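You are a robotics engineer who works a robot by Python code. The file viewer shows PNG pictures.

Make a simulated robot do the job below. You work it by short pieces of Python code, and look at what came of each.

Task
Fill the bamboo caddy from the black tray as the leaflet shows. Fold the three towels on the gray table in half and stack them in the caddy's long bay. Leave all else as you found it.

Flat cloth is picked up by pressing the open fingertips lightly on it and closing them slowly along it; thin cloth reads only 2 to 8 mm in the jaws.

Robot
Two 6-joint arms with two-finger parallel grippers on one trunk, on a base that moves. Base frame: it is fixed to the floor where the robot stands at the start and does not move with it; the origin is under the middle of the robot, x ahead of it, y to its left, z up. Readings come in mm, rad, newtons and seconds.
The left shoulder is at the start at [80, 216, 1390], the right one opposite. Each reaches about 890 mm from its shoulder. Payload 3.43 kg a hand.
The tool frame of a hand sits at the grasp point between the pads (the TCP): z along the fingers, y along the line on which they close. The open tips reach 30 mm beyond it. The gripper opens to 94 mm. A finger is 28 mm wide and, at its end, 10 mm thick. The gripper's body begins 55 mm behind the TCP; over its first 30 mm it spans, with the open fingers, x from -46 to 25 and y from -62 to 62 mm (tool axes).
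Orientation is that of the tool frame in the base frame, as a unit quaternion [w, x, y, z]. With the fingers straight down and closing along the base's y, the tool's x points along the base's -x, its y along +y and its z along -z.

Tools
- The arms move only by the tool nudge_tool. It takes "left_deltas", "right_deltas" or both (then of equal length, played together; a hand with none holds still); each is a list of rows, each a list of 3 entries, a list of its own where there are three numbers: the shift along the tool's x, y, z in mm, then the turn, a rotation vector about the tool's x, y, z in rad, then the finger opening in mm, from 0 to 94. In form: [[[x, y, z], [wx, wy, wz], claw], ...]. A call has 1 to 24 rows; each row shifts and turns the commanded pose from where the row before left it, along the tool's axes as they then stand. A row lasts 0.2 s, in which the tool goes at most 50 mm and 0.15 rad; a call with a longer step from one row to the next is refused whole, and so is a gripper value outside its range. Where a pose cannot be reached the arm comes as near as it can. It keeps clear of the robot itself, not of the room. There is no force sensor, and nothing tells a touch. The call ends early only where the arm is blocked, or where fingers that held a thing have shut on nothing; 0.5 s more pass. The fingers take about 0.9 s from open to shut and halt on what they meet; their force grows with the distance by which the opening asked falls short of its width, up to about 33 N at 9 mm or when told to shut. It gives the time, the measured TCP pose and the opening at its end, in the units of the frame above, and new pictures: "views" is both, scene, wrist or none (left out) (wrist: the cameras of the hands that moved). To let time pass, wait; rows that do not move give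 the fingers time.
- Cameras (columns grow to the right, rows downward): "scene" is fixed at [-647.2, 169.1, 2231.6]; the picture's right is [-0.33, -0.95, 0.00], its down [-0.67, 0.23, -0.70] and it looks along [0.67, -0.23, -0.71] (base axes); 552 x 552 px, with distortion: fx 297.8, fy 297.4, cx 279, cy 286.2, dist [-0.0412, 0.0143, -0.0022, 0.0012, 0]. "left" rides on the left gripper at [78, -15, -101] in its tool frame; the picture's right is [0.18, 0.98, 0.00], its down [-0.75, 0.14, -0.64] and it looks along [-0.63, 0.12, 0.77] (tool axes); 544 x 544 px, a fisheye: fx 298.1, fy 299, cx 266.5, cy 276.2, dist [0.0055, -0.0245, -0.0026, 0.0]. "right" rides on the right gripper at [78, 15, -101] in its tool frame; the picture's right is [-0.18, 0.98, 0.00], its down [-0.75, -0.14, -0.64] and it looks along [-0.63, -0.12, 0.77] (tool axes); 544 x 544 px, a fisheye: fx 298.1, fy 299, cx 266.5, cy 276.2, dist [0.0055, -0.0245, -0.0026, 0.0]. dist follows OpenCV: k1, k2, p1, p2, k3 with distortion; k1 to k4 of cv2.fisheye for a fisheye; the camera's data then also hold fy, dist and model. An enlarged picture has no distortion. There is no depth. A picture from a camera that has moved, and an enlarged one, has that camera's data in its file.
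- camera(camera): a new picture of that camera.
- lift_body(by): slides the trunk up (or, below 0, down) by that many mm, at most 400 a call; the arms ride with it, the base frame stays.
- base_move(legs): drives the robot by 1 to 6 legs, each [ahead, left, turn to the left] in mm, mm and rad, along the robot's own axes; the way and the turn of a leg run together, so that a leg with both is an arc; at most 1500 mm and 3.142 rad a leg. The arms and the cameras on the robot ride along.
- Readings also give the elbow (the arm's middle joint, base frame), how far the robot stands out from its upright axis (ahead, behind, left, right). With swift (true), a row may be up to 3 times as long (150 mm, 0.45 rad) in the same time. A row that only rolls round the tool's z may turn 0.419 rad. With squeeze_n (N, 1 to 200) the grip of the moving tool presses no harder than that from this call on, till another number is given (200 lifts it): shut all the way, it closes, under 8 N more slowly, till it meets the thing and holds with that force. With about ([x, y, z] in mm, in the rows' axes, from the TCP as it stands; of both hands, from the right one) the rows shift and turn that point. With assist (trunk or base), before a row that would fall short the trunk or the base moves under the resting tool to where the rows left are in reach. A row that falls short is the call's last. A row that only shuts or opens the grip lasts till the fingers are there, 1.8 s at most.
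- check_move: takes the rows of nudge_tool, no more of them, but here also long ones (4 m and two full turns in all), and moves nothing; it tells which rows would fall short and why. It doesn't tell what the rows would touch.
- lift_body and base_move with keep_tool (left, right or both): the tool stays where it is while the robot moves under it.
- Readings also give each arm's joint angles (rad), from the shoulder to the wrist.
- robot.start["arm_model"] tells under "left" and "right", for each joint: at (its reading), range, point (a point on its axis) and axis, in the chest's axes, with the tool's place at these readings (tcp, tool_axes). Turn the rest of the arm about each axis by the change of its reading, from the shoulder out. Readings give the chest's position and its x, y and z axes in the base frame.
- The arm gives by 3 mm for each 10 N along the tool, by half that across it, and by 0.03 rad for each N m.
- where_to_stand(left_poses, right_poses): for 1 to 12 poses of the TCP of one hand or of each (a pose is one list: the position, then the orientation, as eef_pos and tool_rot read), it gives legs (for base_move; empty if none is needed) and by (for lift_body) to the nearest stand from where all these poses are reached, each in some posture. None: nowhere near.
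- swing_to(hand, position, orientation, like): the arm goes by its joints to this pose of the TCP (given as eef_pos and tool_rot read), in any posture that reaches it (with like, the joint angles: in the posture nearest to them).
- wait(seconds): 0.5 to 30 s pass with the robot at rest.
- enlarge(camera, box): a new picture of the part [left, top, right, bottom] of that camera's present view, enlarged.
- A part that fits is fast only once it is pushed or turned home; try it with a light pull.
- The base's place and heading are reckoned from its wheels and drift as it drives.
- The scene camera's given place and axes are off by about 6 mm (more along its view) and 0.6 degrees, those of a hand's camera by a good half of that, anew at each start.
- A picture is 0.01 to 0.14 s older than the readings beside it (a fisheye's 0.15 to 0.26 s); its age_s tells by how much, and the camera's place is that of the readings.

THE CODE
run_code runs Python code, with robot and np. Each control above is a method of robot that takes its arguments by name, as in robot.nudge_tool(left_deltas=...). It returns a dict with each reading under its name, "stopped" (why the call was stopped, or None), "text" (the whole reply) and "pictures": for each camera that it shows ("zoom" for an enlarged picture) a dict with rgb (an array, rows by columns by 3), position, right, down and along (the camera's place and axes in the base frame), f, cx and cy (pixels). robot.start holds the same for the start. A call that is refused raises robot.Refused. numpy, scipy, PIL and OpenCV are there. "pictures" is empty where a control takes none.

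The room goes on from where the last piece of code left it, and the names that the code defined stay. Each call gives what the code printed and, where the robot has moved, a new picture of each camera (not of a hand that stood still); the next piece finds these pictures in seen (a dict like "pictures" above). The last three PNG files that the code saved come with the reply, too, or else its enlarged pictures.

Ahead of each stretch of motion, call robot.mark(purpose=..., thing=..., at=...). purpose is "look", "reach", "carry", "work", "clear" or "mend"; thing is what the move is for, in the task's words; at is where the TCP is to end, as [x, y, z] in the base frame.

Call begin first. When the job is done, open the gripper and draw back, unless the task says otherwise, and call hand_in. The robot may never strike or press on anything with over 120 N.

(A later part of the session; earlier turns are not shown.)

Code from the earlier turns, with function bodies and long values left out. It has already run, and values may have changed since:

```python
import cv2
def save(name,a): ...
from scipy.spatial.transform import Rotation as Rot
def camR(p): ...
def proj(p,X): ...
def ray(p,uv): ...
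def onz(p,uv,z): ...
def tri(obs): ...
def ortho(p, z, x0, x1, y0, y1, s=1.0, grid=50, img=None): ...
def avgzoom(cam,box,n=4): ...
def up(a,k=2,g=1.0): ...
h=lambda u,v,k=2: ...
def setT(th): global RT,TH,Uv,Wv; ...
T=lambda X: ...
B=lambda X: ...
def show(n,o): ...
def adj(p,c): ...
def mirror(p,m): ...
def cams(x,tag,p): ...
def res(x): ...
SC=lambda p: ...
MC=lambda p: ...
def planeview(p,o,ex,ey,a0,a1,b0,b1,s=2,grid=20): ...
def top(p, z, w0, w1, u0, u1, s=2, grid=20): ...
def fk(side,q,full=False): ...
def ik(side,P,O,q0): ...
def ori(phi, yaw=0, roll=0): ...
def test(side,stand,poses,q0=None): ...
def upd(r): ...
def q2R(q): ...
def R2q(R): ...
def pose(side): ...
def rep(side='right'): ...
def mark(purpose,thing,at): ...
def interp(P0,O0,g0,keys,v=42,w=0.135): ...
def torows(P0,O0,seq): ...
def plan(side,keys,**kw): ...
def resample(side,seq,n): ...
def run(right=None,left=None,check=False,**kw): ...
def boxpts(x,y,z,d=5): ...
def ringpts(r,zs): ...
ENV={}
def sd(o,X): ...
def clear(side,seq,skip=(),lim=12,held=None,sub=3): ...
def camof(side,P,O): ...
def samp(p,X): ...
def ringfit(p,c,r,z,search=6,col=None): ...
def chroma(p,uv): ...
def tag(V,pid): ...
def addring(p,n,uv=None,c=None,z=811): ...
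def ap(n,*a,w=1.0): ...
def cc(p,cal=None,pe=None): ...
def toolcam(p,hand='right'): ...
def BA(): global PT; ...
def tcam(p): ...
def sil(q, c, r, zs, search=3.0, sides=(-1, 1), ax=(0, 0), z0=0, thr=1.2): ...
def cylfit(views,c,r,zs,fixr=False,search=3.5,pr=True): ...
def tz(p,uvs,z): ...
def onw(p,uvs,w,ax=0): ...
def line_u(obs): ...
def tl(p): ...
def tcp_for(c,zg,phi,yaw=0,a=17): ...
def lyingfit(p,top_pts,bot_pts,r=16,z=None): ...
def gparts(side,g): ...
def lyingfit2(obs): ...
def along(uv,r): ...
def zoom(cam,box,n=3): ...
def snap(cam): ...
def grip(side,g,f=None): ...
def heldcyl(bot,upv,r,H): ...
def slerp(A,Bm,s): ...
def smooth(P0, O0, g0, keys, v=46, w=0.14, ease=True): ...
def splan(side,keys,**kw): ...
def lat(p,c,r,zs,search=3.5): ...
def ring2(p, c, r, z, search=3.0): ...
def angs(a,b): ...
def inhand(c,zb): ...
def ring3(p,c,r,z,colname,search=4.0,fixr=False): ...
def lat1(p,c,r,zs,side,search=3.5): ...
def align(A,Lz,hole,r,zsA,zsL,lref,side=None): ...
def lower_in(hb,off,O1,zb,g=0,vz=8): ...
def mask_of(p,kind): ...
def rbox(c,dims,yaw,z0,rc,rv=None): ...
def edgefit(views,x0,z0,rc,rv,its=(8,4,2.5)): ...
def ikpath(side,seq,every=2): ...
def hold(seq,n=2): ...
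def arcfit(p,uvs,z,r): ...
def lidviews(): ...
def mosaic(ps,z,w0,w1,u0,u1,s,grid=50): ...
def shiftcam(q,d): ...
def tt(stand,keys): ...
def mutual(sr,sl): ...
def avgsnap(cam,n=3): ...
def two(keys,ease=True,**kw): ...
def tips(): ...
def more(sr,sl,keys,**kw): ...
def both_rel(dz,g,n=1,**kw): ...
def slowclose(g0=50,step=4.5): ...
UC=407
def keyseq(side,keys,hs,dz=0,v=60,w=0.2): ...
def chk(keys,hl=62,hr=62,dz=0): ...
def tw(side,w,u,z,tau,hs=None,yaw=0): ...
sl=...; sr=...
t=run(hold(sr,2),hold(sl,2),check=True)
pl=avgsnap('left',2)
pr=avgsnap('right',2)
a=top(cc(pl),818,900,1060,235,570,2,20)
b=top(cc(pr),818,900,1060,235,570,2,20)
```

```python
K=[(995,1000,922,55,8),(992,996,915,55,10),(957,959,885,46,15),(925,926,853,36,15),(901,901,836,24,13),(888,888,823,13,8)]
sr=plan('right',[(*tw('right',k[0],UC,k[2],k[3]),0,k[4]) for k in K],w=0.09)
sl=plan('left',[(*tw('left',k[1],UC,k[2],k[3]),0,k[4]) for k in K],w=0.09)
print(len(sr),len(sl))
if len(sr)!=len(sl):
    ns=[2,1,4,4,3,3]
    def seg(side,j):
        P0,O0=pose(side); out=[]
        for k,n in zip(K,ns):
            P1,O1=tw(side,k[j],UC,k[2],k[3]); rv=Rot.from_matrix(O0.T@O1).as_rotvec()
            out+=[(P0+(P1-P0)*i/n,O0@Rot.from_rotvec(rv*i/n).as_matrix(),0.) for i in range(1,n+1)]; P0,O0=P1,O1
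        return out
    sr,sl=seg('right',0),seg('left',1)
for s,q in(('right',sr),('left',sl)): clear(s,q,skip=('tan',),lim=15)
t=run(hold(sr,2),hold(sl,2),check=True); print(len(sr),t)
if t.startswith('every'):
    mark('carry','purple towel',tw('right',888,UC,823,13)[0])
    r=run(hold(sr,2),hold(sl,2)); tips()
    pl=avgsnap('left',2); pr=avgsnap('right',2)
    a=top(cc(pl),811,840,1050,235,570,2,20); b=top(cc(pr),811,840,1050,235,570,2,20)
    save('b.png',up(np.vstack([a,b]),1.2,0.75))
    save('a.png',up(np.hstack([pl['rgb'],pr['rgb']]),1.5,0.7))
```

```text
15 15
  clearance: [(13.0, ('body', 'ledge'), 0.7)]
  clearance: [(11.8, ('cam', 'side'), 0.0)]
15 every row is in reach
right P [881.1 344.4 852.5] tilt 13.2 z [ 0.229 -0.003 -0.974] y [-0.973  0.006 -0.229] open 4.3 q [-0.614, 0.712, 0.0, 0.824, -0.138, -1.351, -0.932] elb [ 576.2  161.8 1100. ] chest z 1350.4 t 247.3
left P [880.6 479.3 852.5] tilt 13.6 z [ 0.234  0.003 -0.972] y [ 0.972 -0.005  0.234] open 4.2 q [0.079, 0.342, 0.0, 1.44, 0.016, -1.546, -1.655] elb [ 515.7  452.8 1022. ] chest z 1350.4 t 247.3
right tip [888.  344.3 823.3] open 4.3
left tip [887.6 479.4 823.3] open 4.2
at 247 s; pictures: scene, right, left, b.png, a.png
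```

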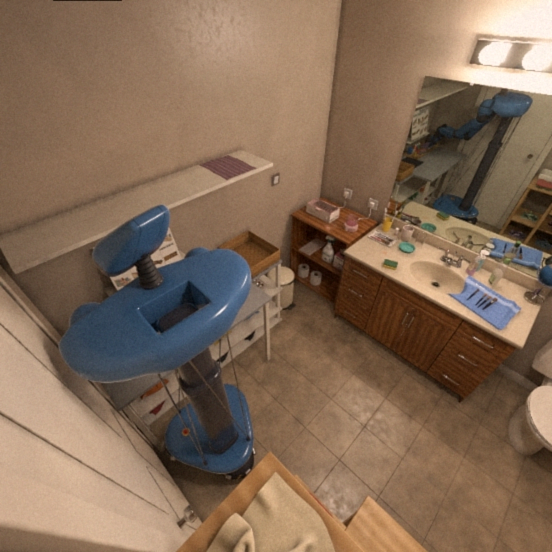

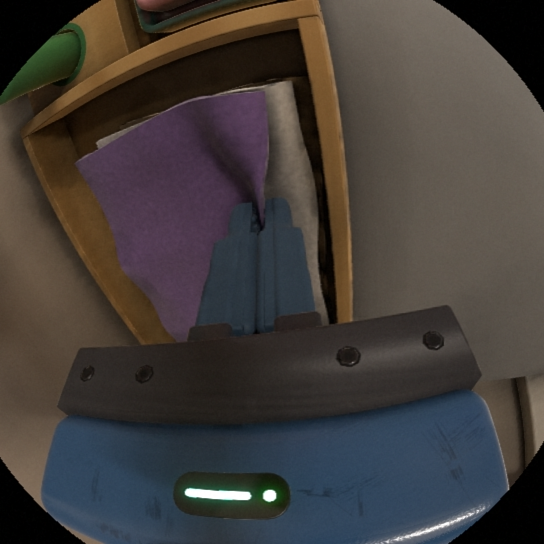

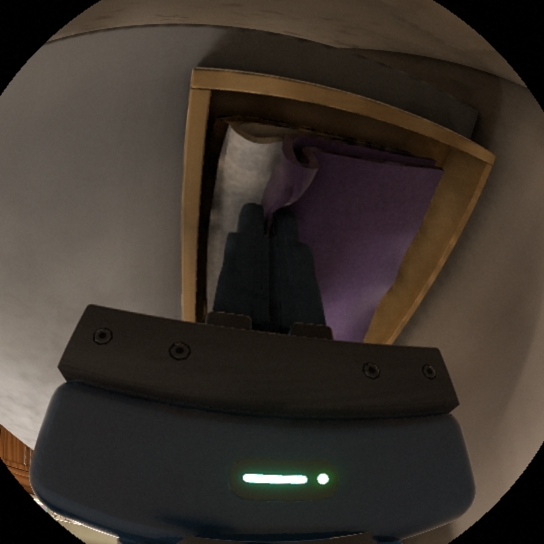

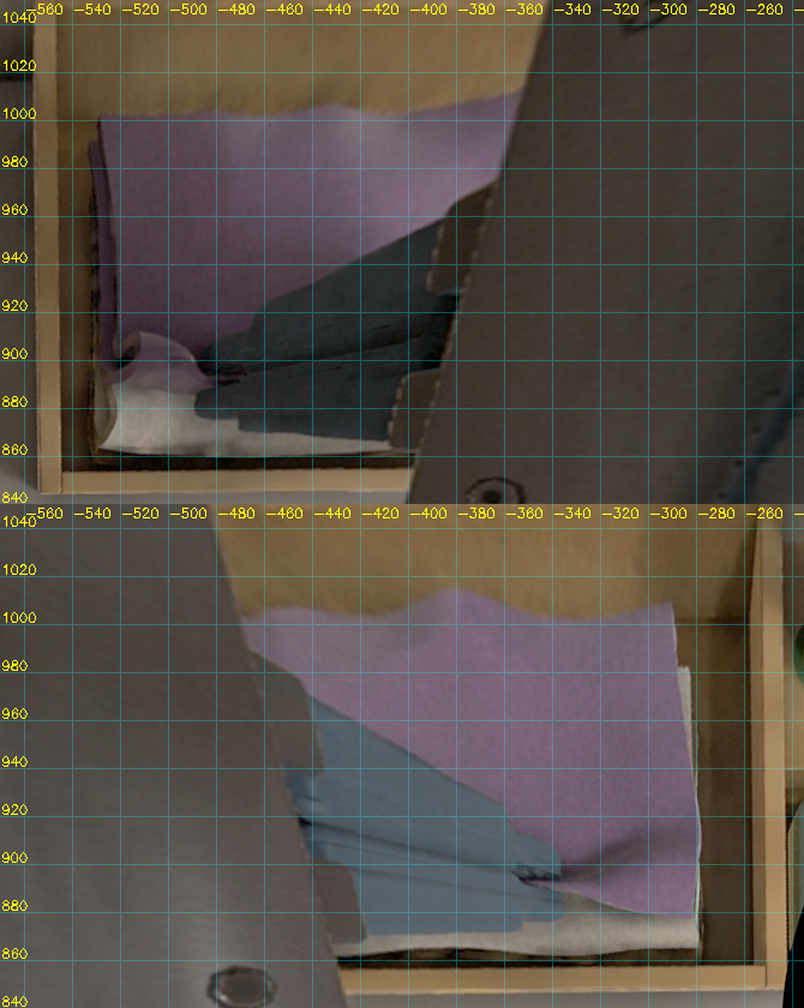

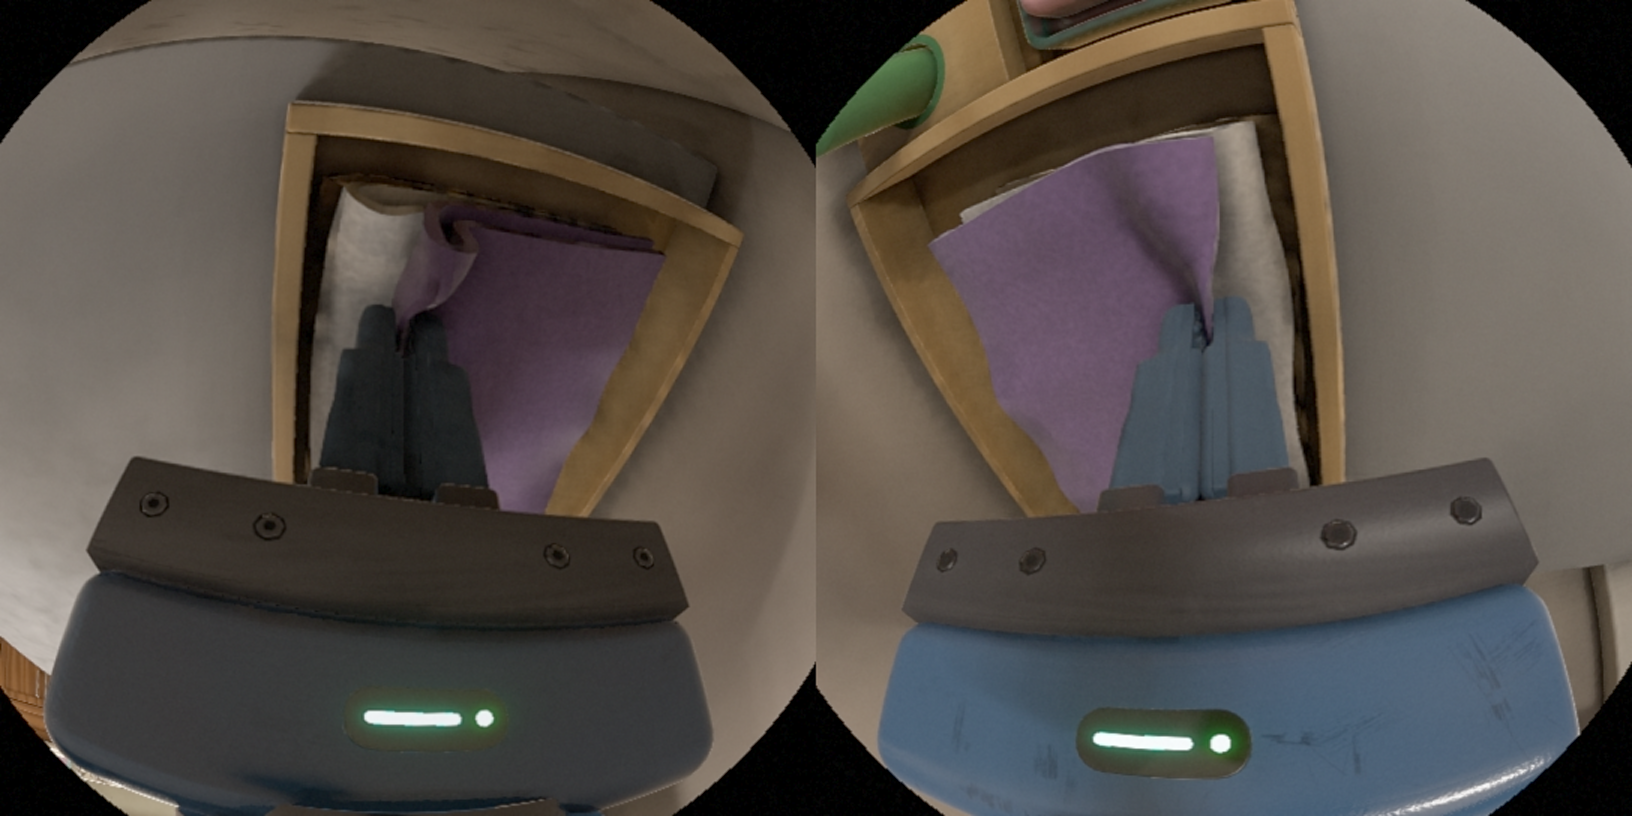

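```python
sr=plan('right',[(*tw('right',883,UC,825,32),0)],v=3,w=0.085); sl=plan('left',[(*tw('left',881,UC,825,32),0)],v=3,w=0.085)
print(len(sr),len(sl))
for s,q in(('right',sr),('left',sl)): clear(s,q,skip=('tan',),lim=15)
t=run(sr,sl,check=True); print(t)
sr=plan('right',[(*tw('right',883,UC,825,32),0)],v=30,w=0.085); sl=plan('left',[(*tw('left',881,UC,825,32),0)],v=30,w=0.085); print(len(sr),len(sl))
if t.startswith('every'):
    mark('carry','purple towel',tw('right',883,UC,825,32)[0])
    r=run(hold(sr,1),hold(sl,1)); tips()
    pl=avgsnap('left',2); pr=avgsnap('right',2)
    a=top(cc(pl),811,840,1050,235,570,2,20); b=top(cc(pr),811,840,1050,235,570,2,20)
    save('b.png',up(np.vstack([a,b]),1.2,0.75))
    save('a.png',up(np.hstack([pl['rgb'],pr['rgb']]),1.5,0.7))
```

```text
5 6
  clearance: [(13.1, ('fing', 'bayF'), 4.0)]
  clearance: [(11.4, ('fing', 'bayF'), 5.0), (11.9, ('cam', 'side'), 0.0)]
every row is in reach
4 4
right P [867.  344.8 850.2] tilt 31.4 z [ 0.521  0.002 -0.853] y [-0.853 -0.002 -0.521] open 4.3 q [-0.695, 0.487, 0.0, 1.133, -0.365, -1.203, -0.817] elb [ 515.2  139.3 1047. ] chest z 1350.4 t 248.7
left P [865.9 479.3 849.9] tilt 31.6 z [ 0.524 -0.003 -0.851] y [0.851 0.003 0.524] open 4.2 q [0.096, 0.126, 0.0, 1.653, 0.058, -1.229, -1.672] elb [441. 448. 996.] chest z 1350.4 t 248.7
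right tip [882.7 344.9 824.6] open 4.3
left tip [881.6 479.2 824.4] open 4.2
at 249 s; pictures: scene, right, left, b.png, a.png
```

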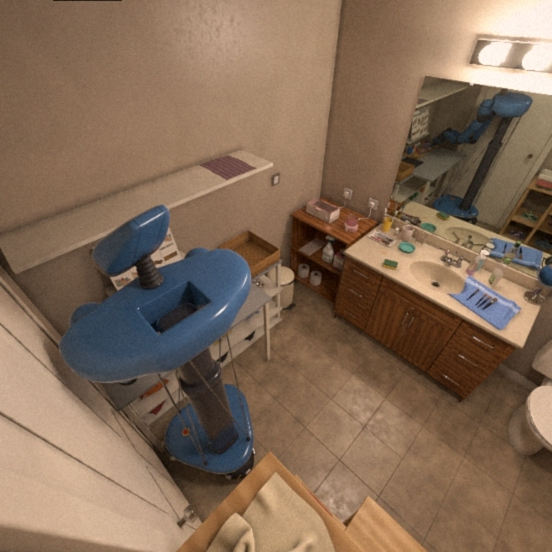

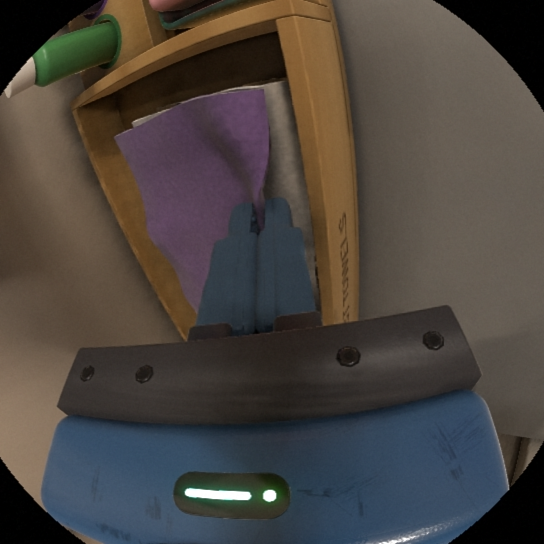

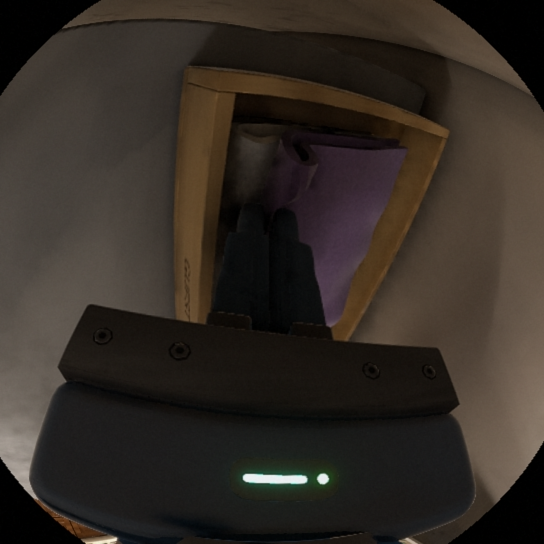

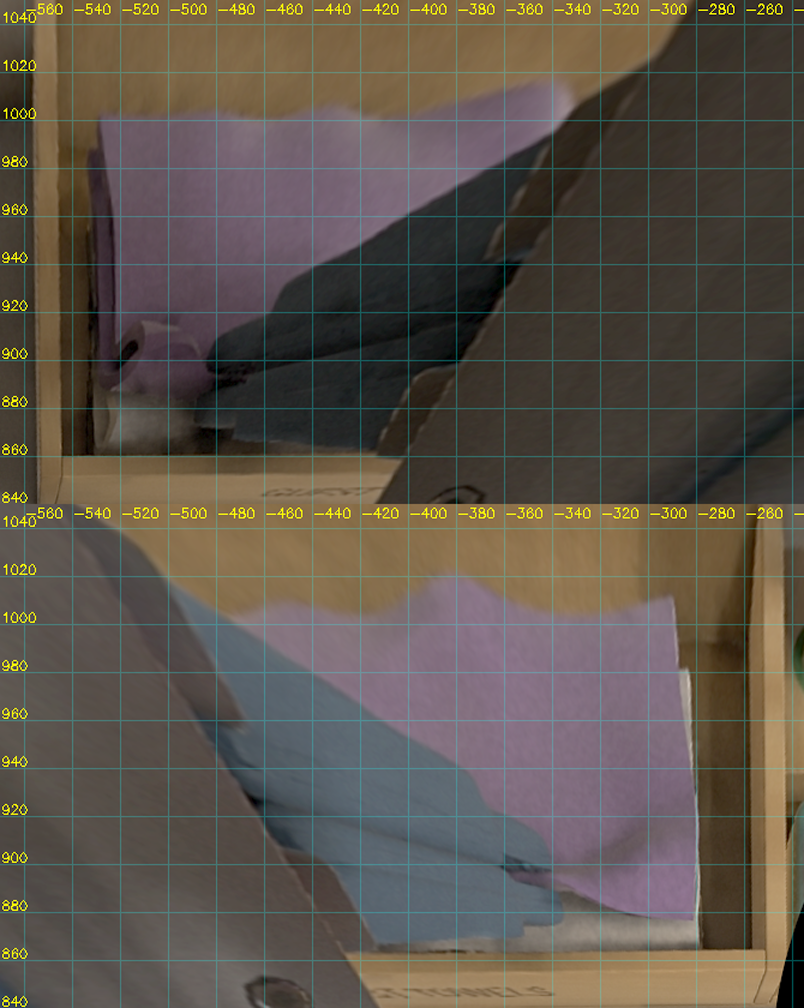

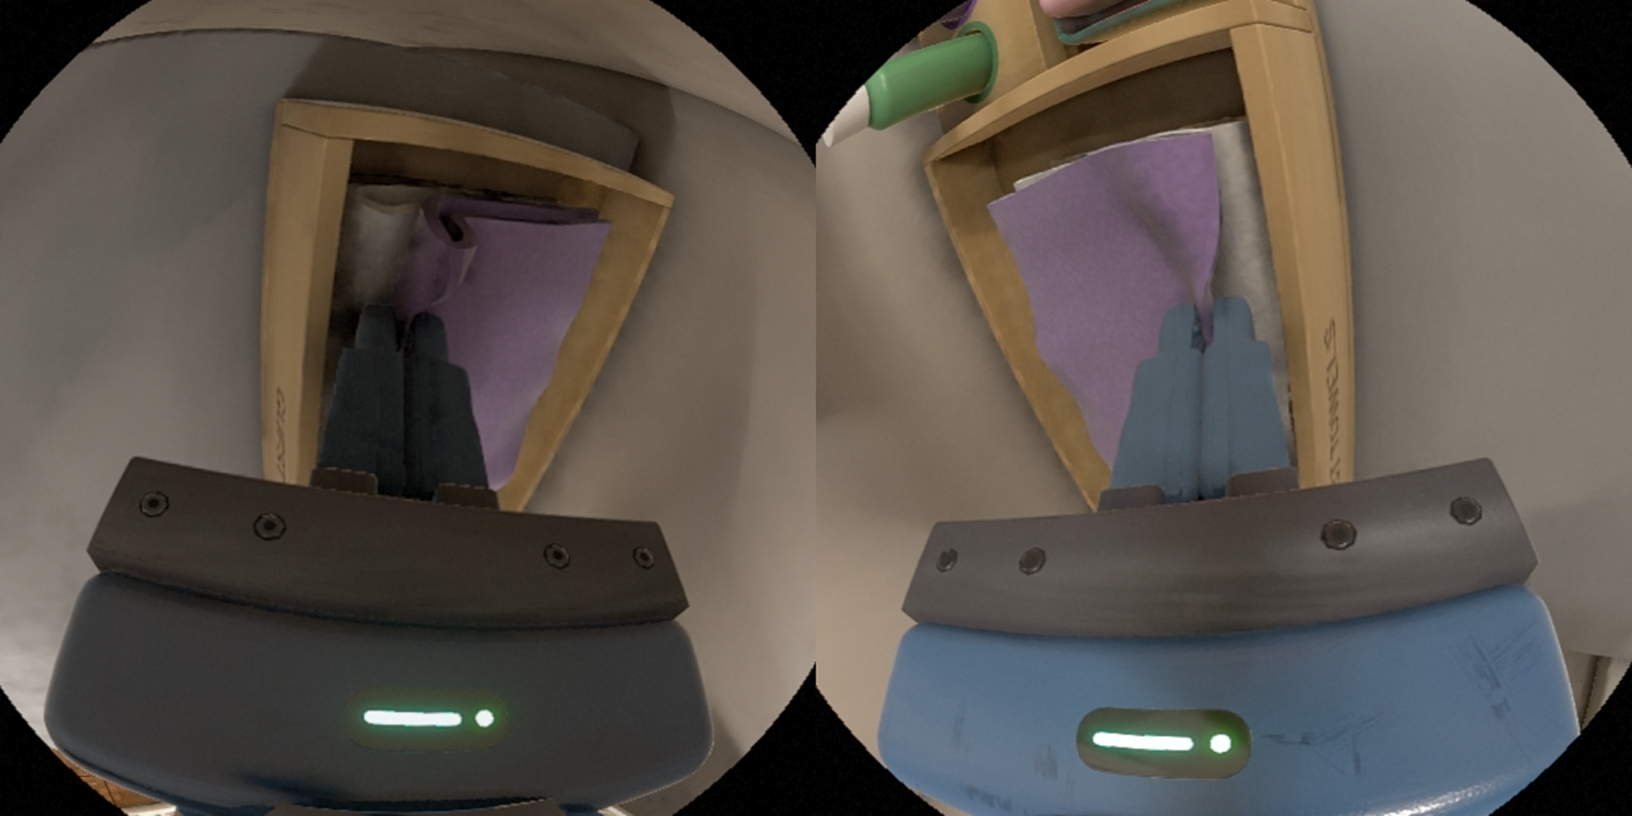

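```python
zl=avgzoom('left',[210,90,450,330],2); zr=avgzoom('right',[90,70,330,340],2)
save('a.png',up(np.hstack([cv2.resize(zl['rgb'],(544,544)),cv2.resize(zr['rgb'],(544,544))]),1.5,0.65))
z=avgzoom('scene',[412,135,444,167],3); save('z.png',up(z['rgb'],1.6,0.75))
```

```text
at 249 s; pictures: a.png, z.png
```

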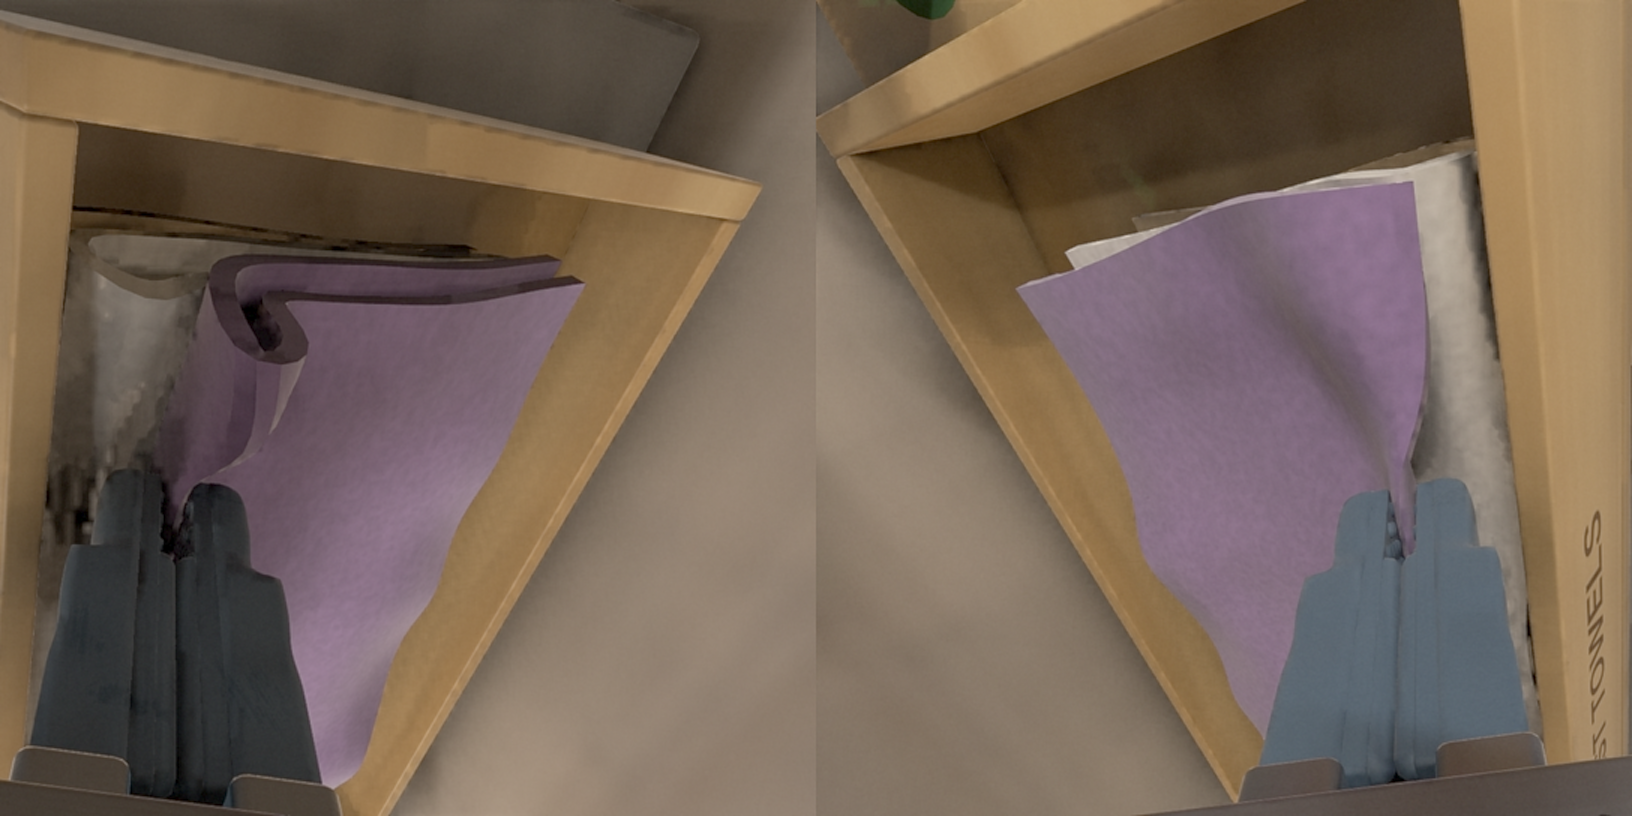

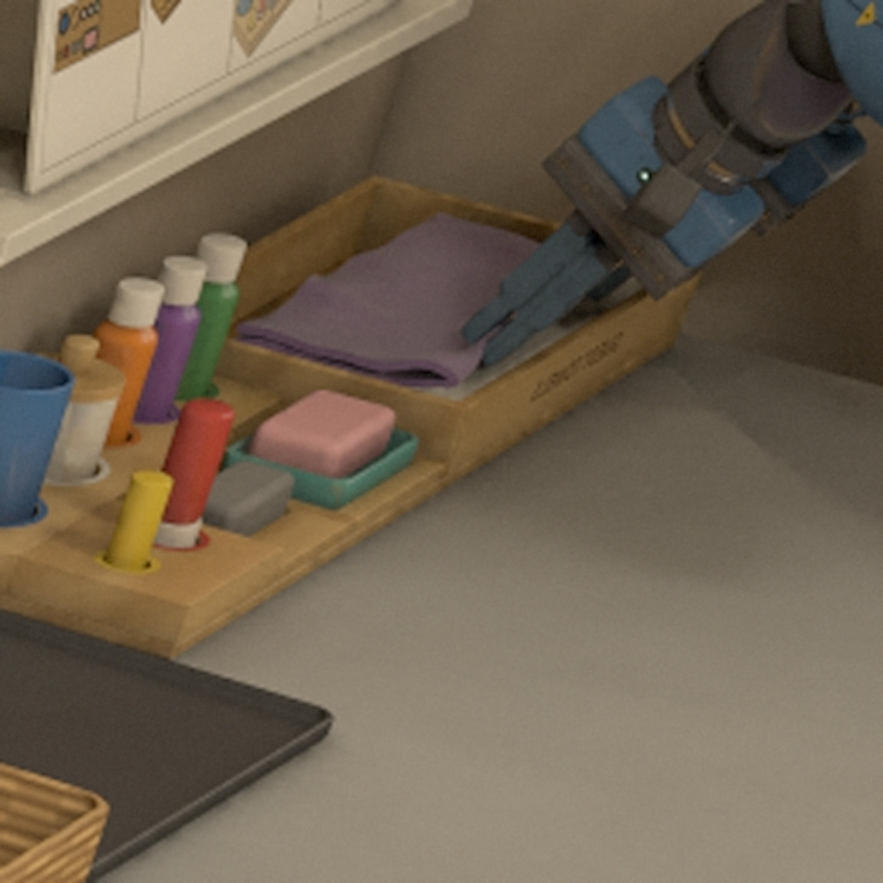

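```python
sr=hold(plan('right',[(*tw('right',883,UC,826,32),16)]),2); sl=hold(plan('left',[(*tw('left',882,UC,826,32),16)]),2)
sr,sl=more(sr,sl,[(877,UC,837,32,17,12),(866,UC,858,30,22,24),(850,UC,890,24,34,36)])
for s,q in(('right',sr),('left',sl)): clear(s,q,skip=('tan',),lim=8)
t=run(hold(sr,1),hold(sl,1),check=True); print(t)
if t.startswith('every'):
    mark('clear','purple towel',(tw('right',850,UC,890,24)[0]))
    r=run(hold(sr,1),hold(sl,1)); tips()
    pl=avgsnap('left',2); pr=avgsnap('right',2)
    a=top(cc(pl),811,840,1050,235,570,2,20); b=top(cc(pr),811,840,1050,235,570,2,20)
    save('b.png',up(np.vstack([a,b]),1.2,0.75))
    save('a.png',up(np.hstack([pl['rgb'],pr['rgb']]),1.5,0.7))
    z=avgzoom('scene',[412,135,444,167],2); save('z.png',up(z['rgb'],1.6,0.75))
```

```text
clearance: [(5.6, ('fing', 'bayF'), 0.0)]
  clearance: [(4.8, ('fing', 'bayF'), 0.0)]
every row is in reach
right P [837.  344.6 917. ] tilt 24.3 z [ 0.412 -0.002 -0.911] y [-0.911 -0.006 -0.412] open 34.3 q [-0.705, 0.483, 0.0, 1.384, -0.272, -1.538, -0.906] elb [ 513.4  140.1 1047. ] chest z 1350.3 t 250.6
left P [837.2 478.8 917. ] tilt 24.0 z [ 0.407  0.006 -0.913] y [ 0.913 -0.     0.407] open 34.2 q [0.093, 0.159, 0.0, 1.866, 0.035, -1.606, -1.656] elb [452.6 449.  999. ] chest z 1350.3 t 250.6
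right tip [849.3 344.5 889.7] open 34.3
left tip [849.5 479.  889.6] open 34.2
at 251 s; pictures: scene, right, left, b.png, a.png, z.png
```

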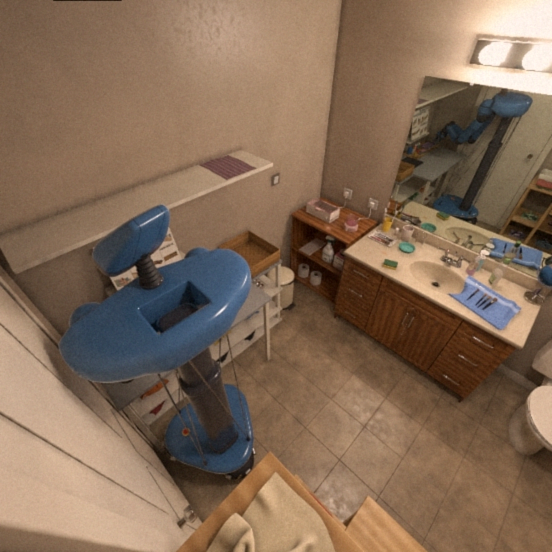

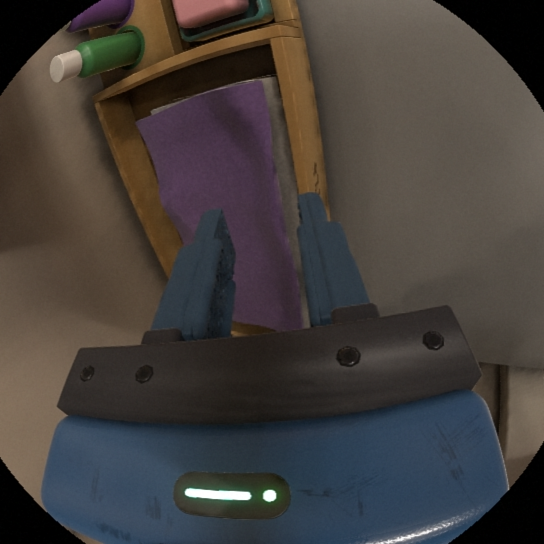

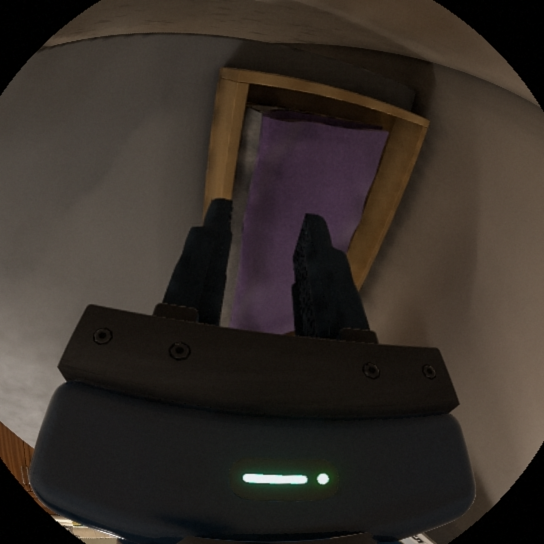

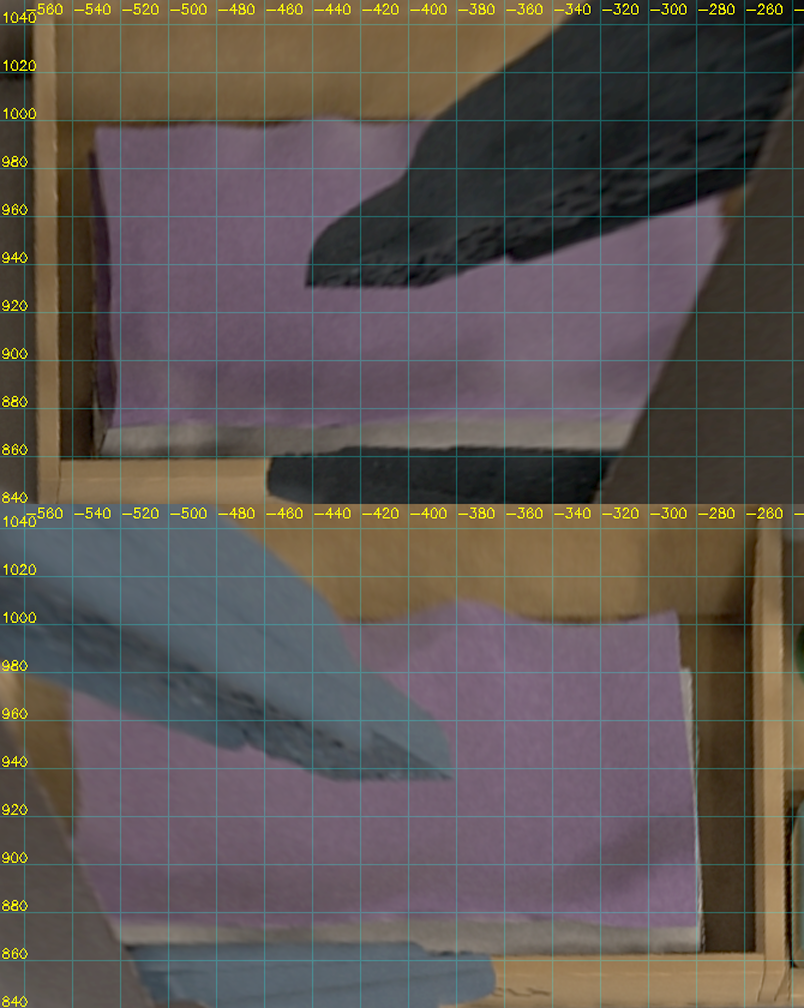

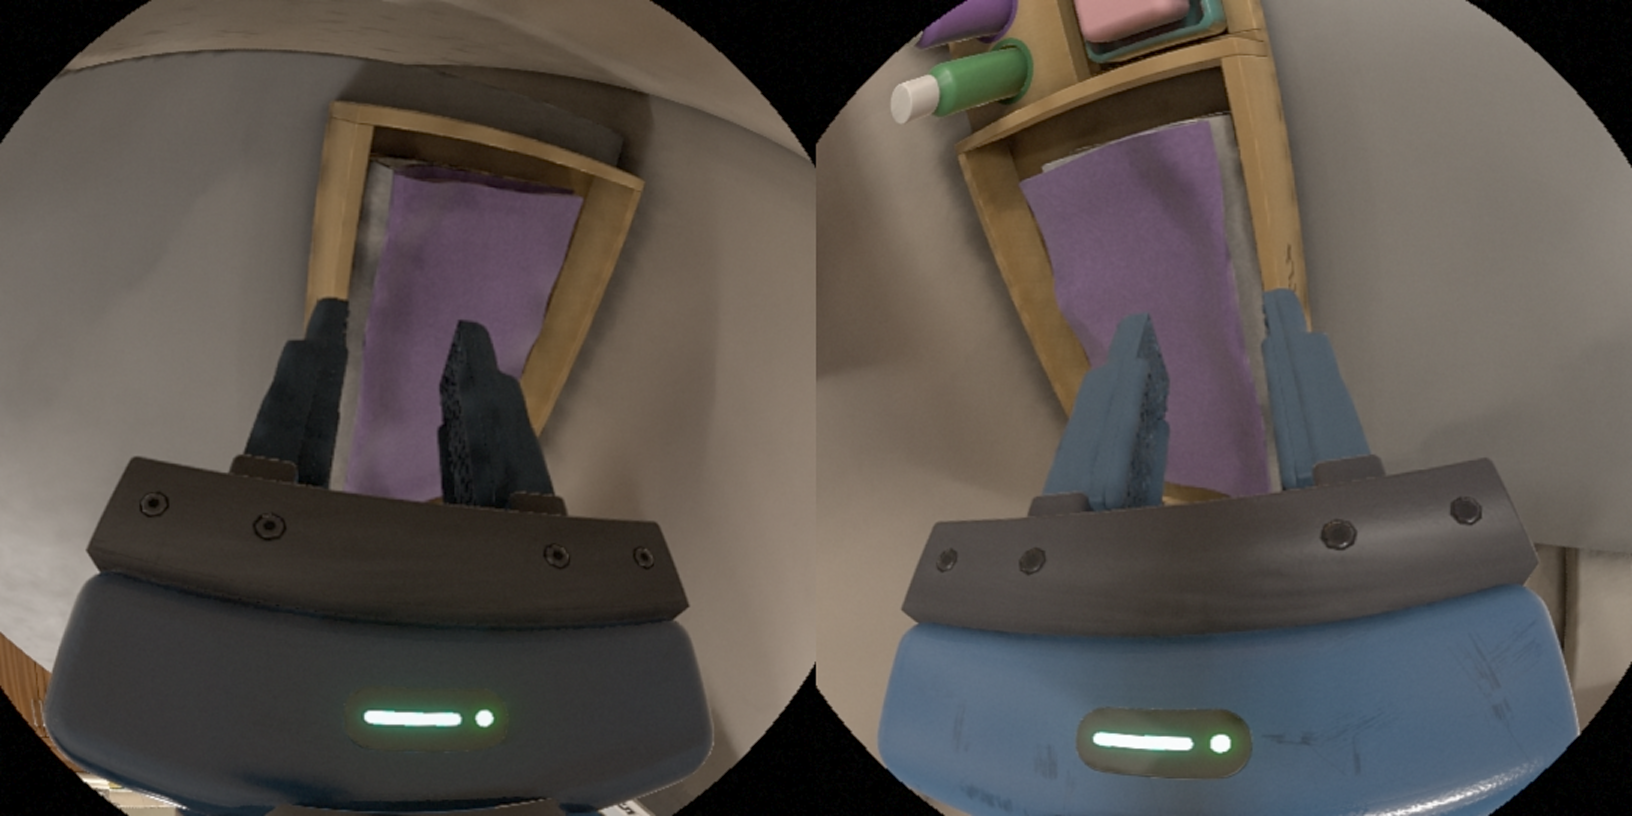

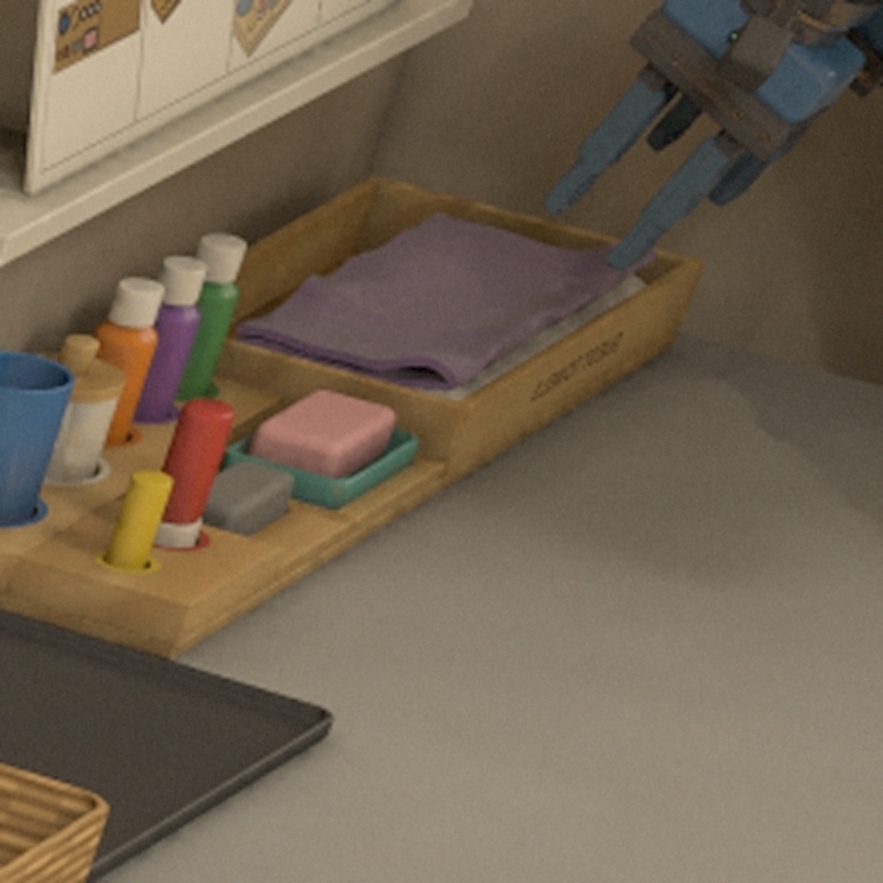

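```python
zl=avgzoom('left',[225,70,405,250],2); zr=avgzoom('right',[110,55,300,245],2)
save('a.png',up(np.hstack([cv2.resize(zl['rgb'],(544,544)),cv2.resize(zr['rgb'],(544,544))]),1.6,0.6))
z=avgzoom('scene',[405,118,455,168],2); save('z.png',up(z['rgb'],1.8,0.8))
```

```text
at 251 s; pictures: a.png, z.png
```

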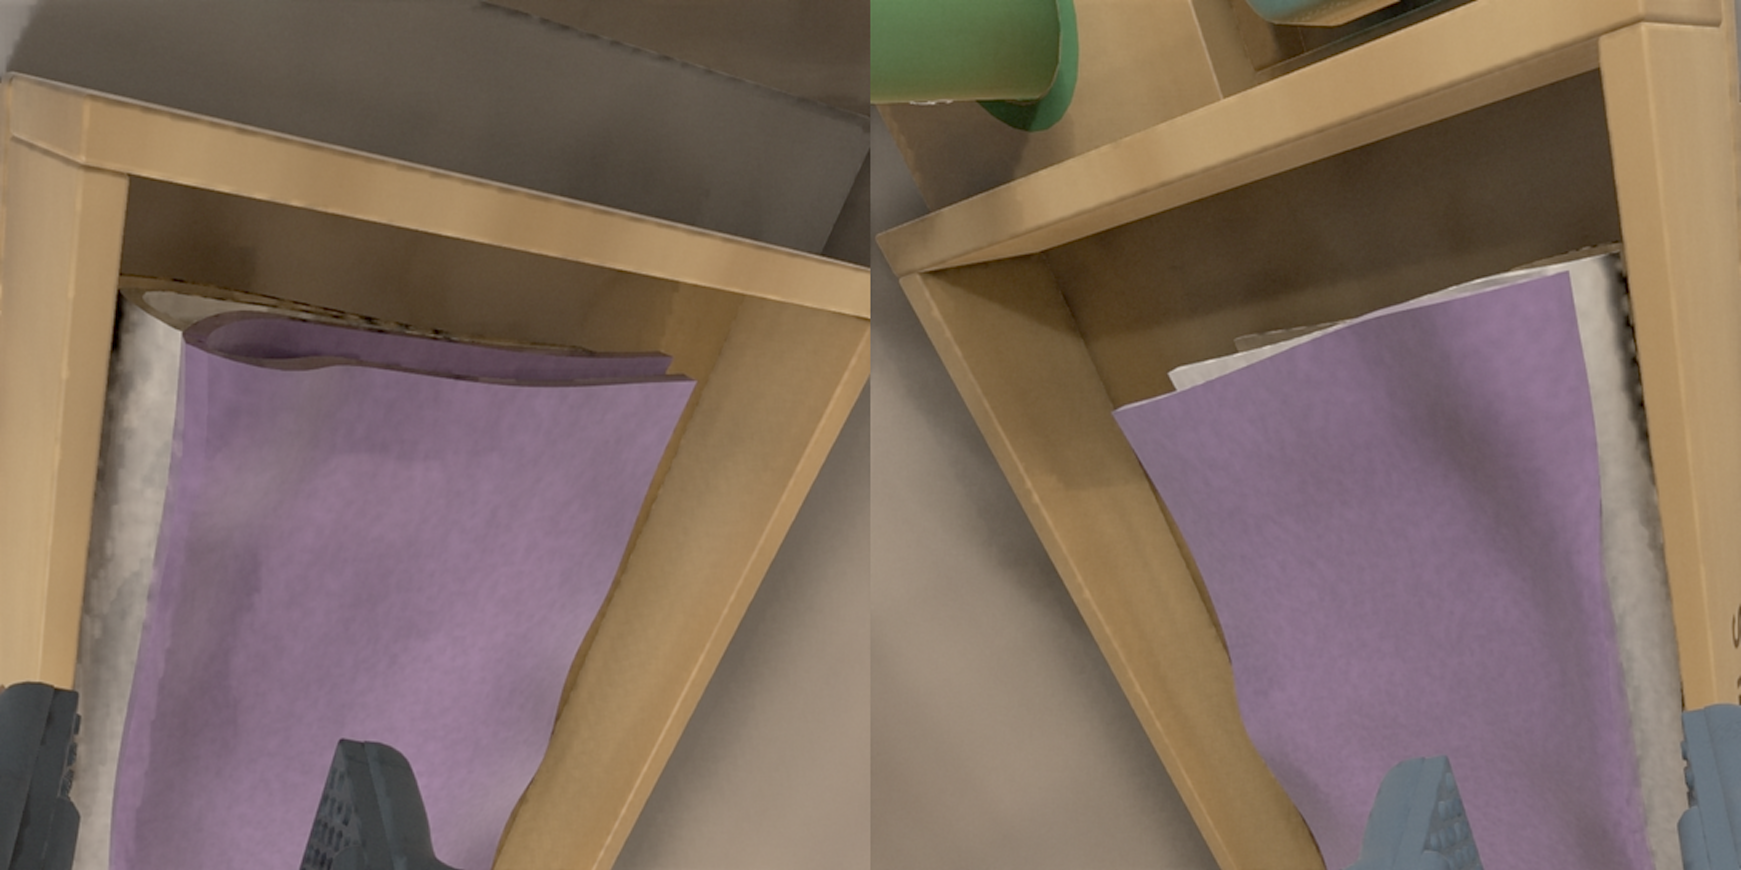

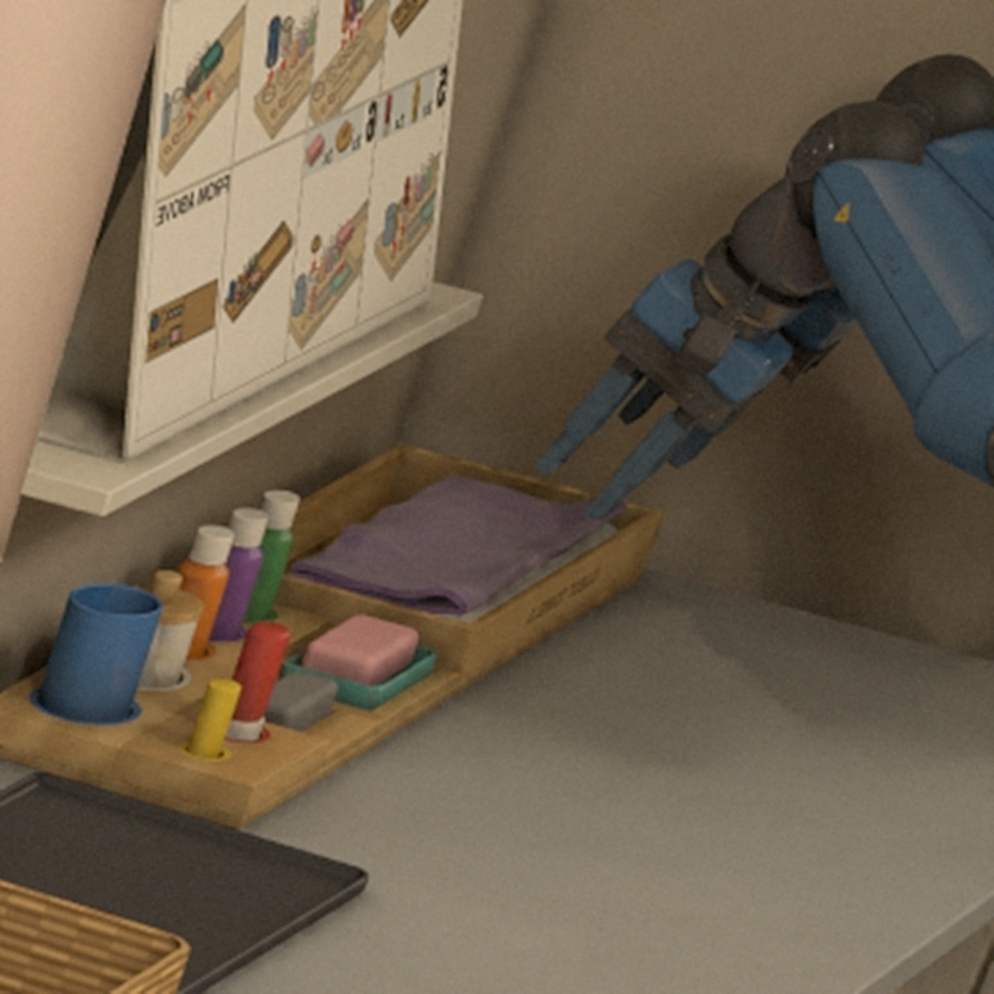

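```python
for z_ in(793,802,812):
    pass
zr2=avgzoom('right',[125,90,185,150],3); zl2=avgzoom('left',[335,95,395,155],3)
save('a.png',up(np.hstack([cv2.resize(zl2['rgb'],(544,544)),cv2.resize(zr2['rgb'],(544,544))]),1.6,0.55))
pl=avgsnap('left',4); pr=avgsnap('right',4)
ims=[top(cc(pr),z_,940,1030,260,320,6,10) for z_ in(794,802,811)]
ims2=[top(cc(pl),z_,940,1030,500,560,6,10) for z_ in(794,802,811)]
save('b.png',up(np.vstack([np.hstack(ims),np.hstack(ims2)]),1,0.6))
```

```text
at 251 s; pictures: a.png, b.png
```

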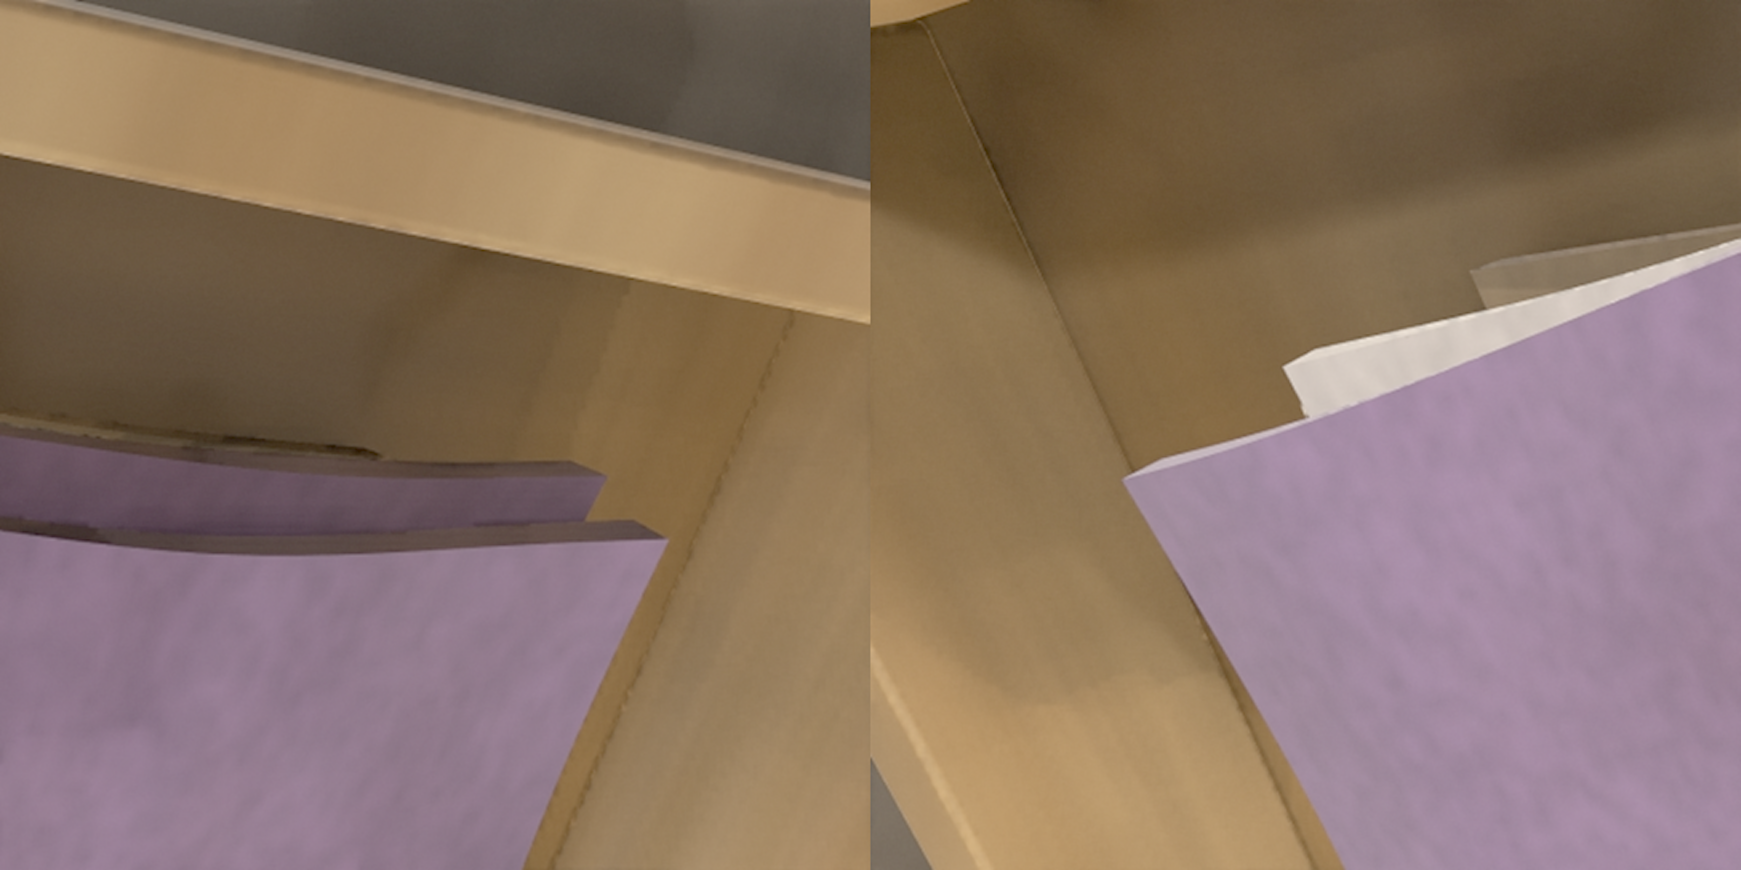

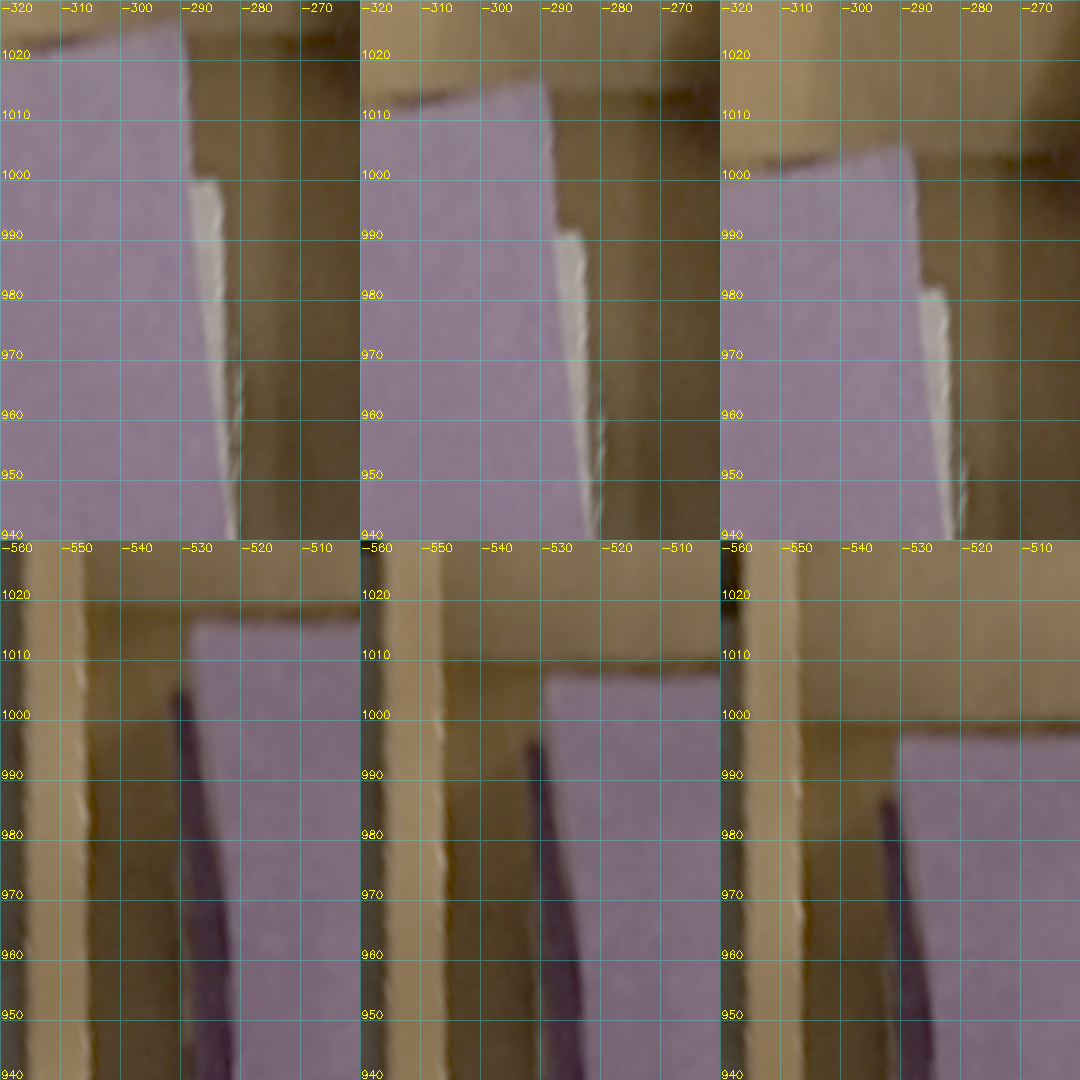

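```python
sr,sl=two([(790,UC-10,915,24,60),(710,UC-30,925,26,80)],v=42)
for s,q in(('right',sr),('left',sl)): clear(s,q,skip=('tan',),lim=20)
t=run(sr,sl,check=True); print(len(sr),t); mutual(sr,sl)
if t.startswith('every'):
    mark('clear','bamboo caddy',(tw('right',710,UC-30,925,26)[0]))
    r=run(sr,sl); tips()
    z=avgzoom('scene',[398,115,462,179],2); save('z.png',up(z['rgb'],1.8,0.8))
    pr=avgsnap('right',2); save('a.png',up(pr['rgb'],2,0.75))
```

```text
clearance: []
  clearance: [(15.2, ('cam', 'side'), 0.0)]
6 every row is in reach
hands apart 41.5 0
right P [697.3 315.5 952.5] tilt 26.0 z [ 0.439  0.007 -0.899] y [-0.899  0.003 -0.439] open 80.6 q [-0.888, 0.185, 0.0, 1.943, -0.354, -1.808, -0.819] elb [ 424.9   88.7 1001. ] chest z 1350.4 t 252.3
left P [697.3 449.4 952.6] tilt 25.9 z [ 0.437 -0.002 -0.9  ] y [0.9   0.004 0.437] open 81.0 q [0.035, -0.195, 0.0, 2.368, 0.019, -1.723, -1.599] elb [325.3 438.8 988. ] chest z 1350.4 t 252.3
right tip [710.4 315.7 925.5] open 80.6
left tip [710.4 449.3 925.6] open 81.0
at 252 s; pictures: scene, right, left, z.png, a.png
```

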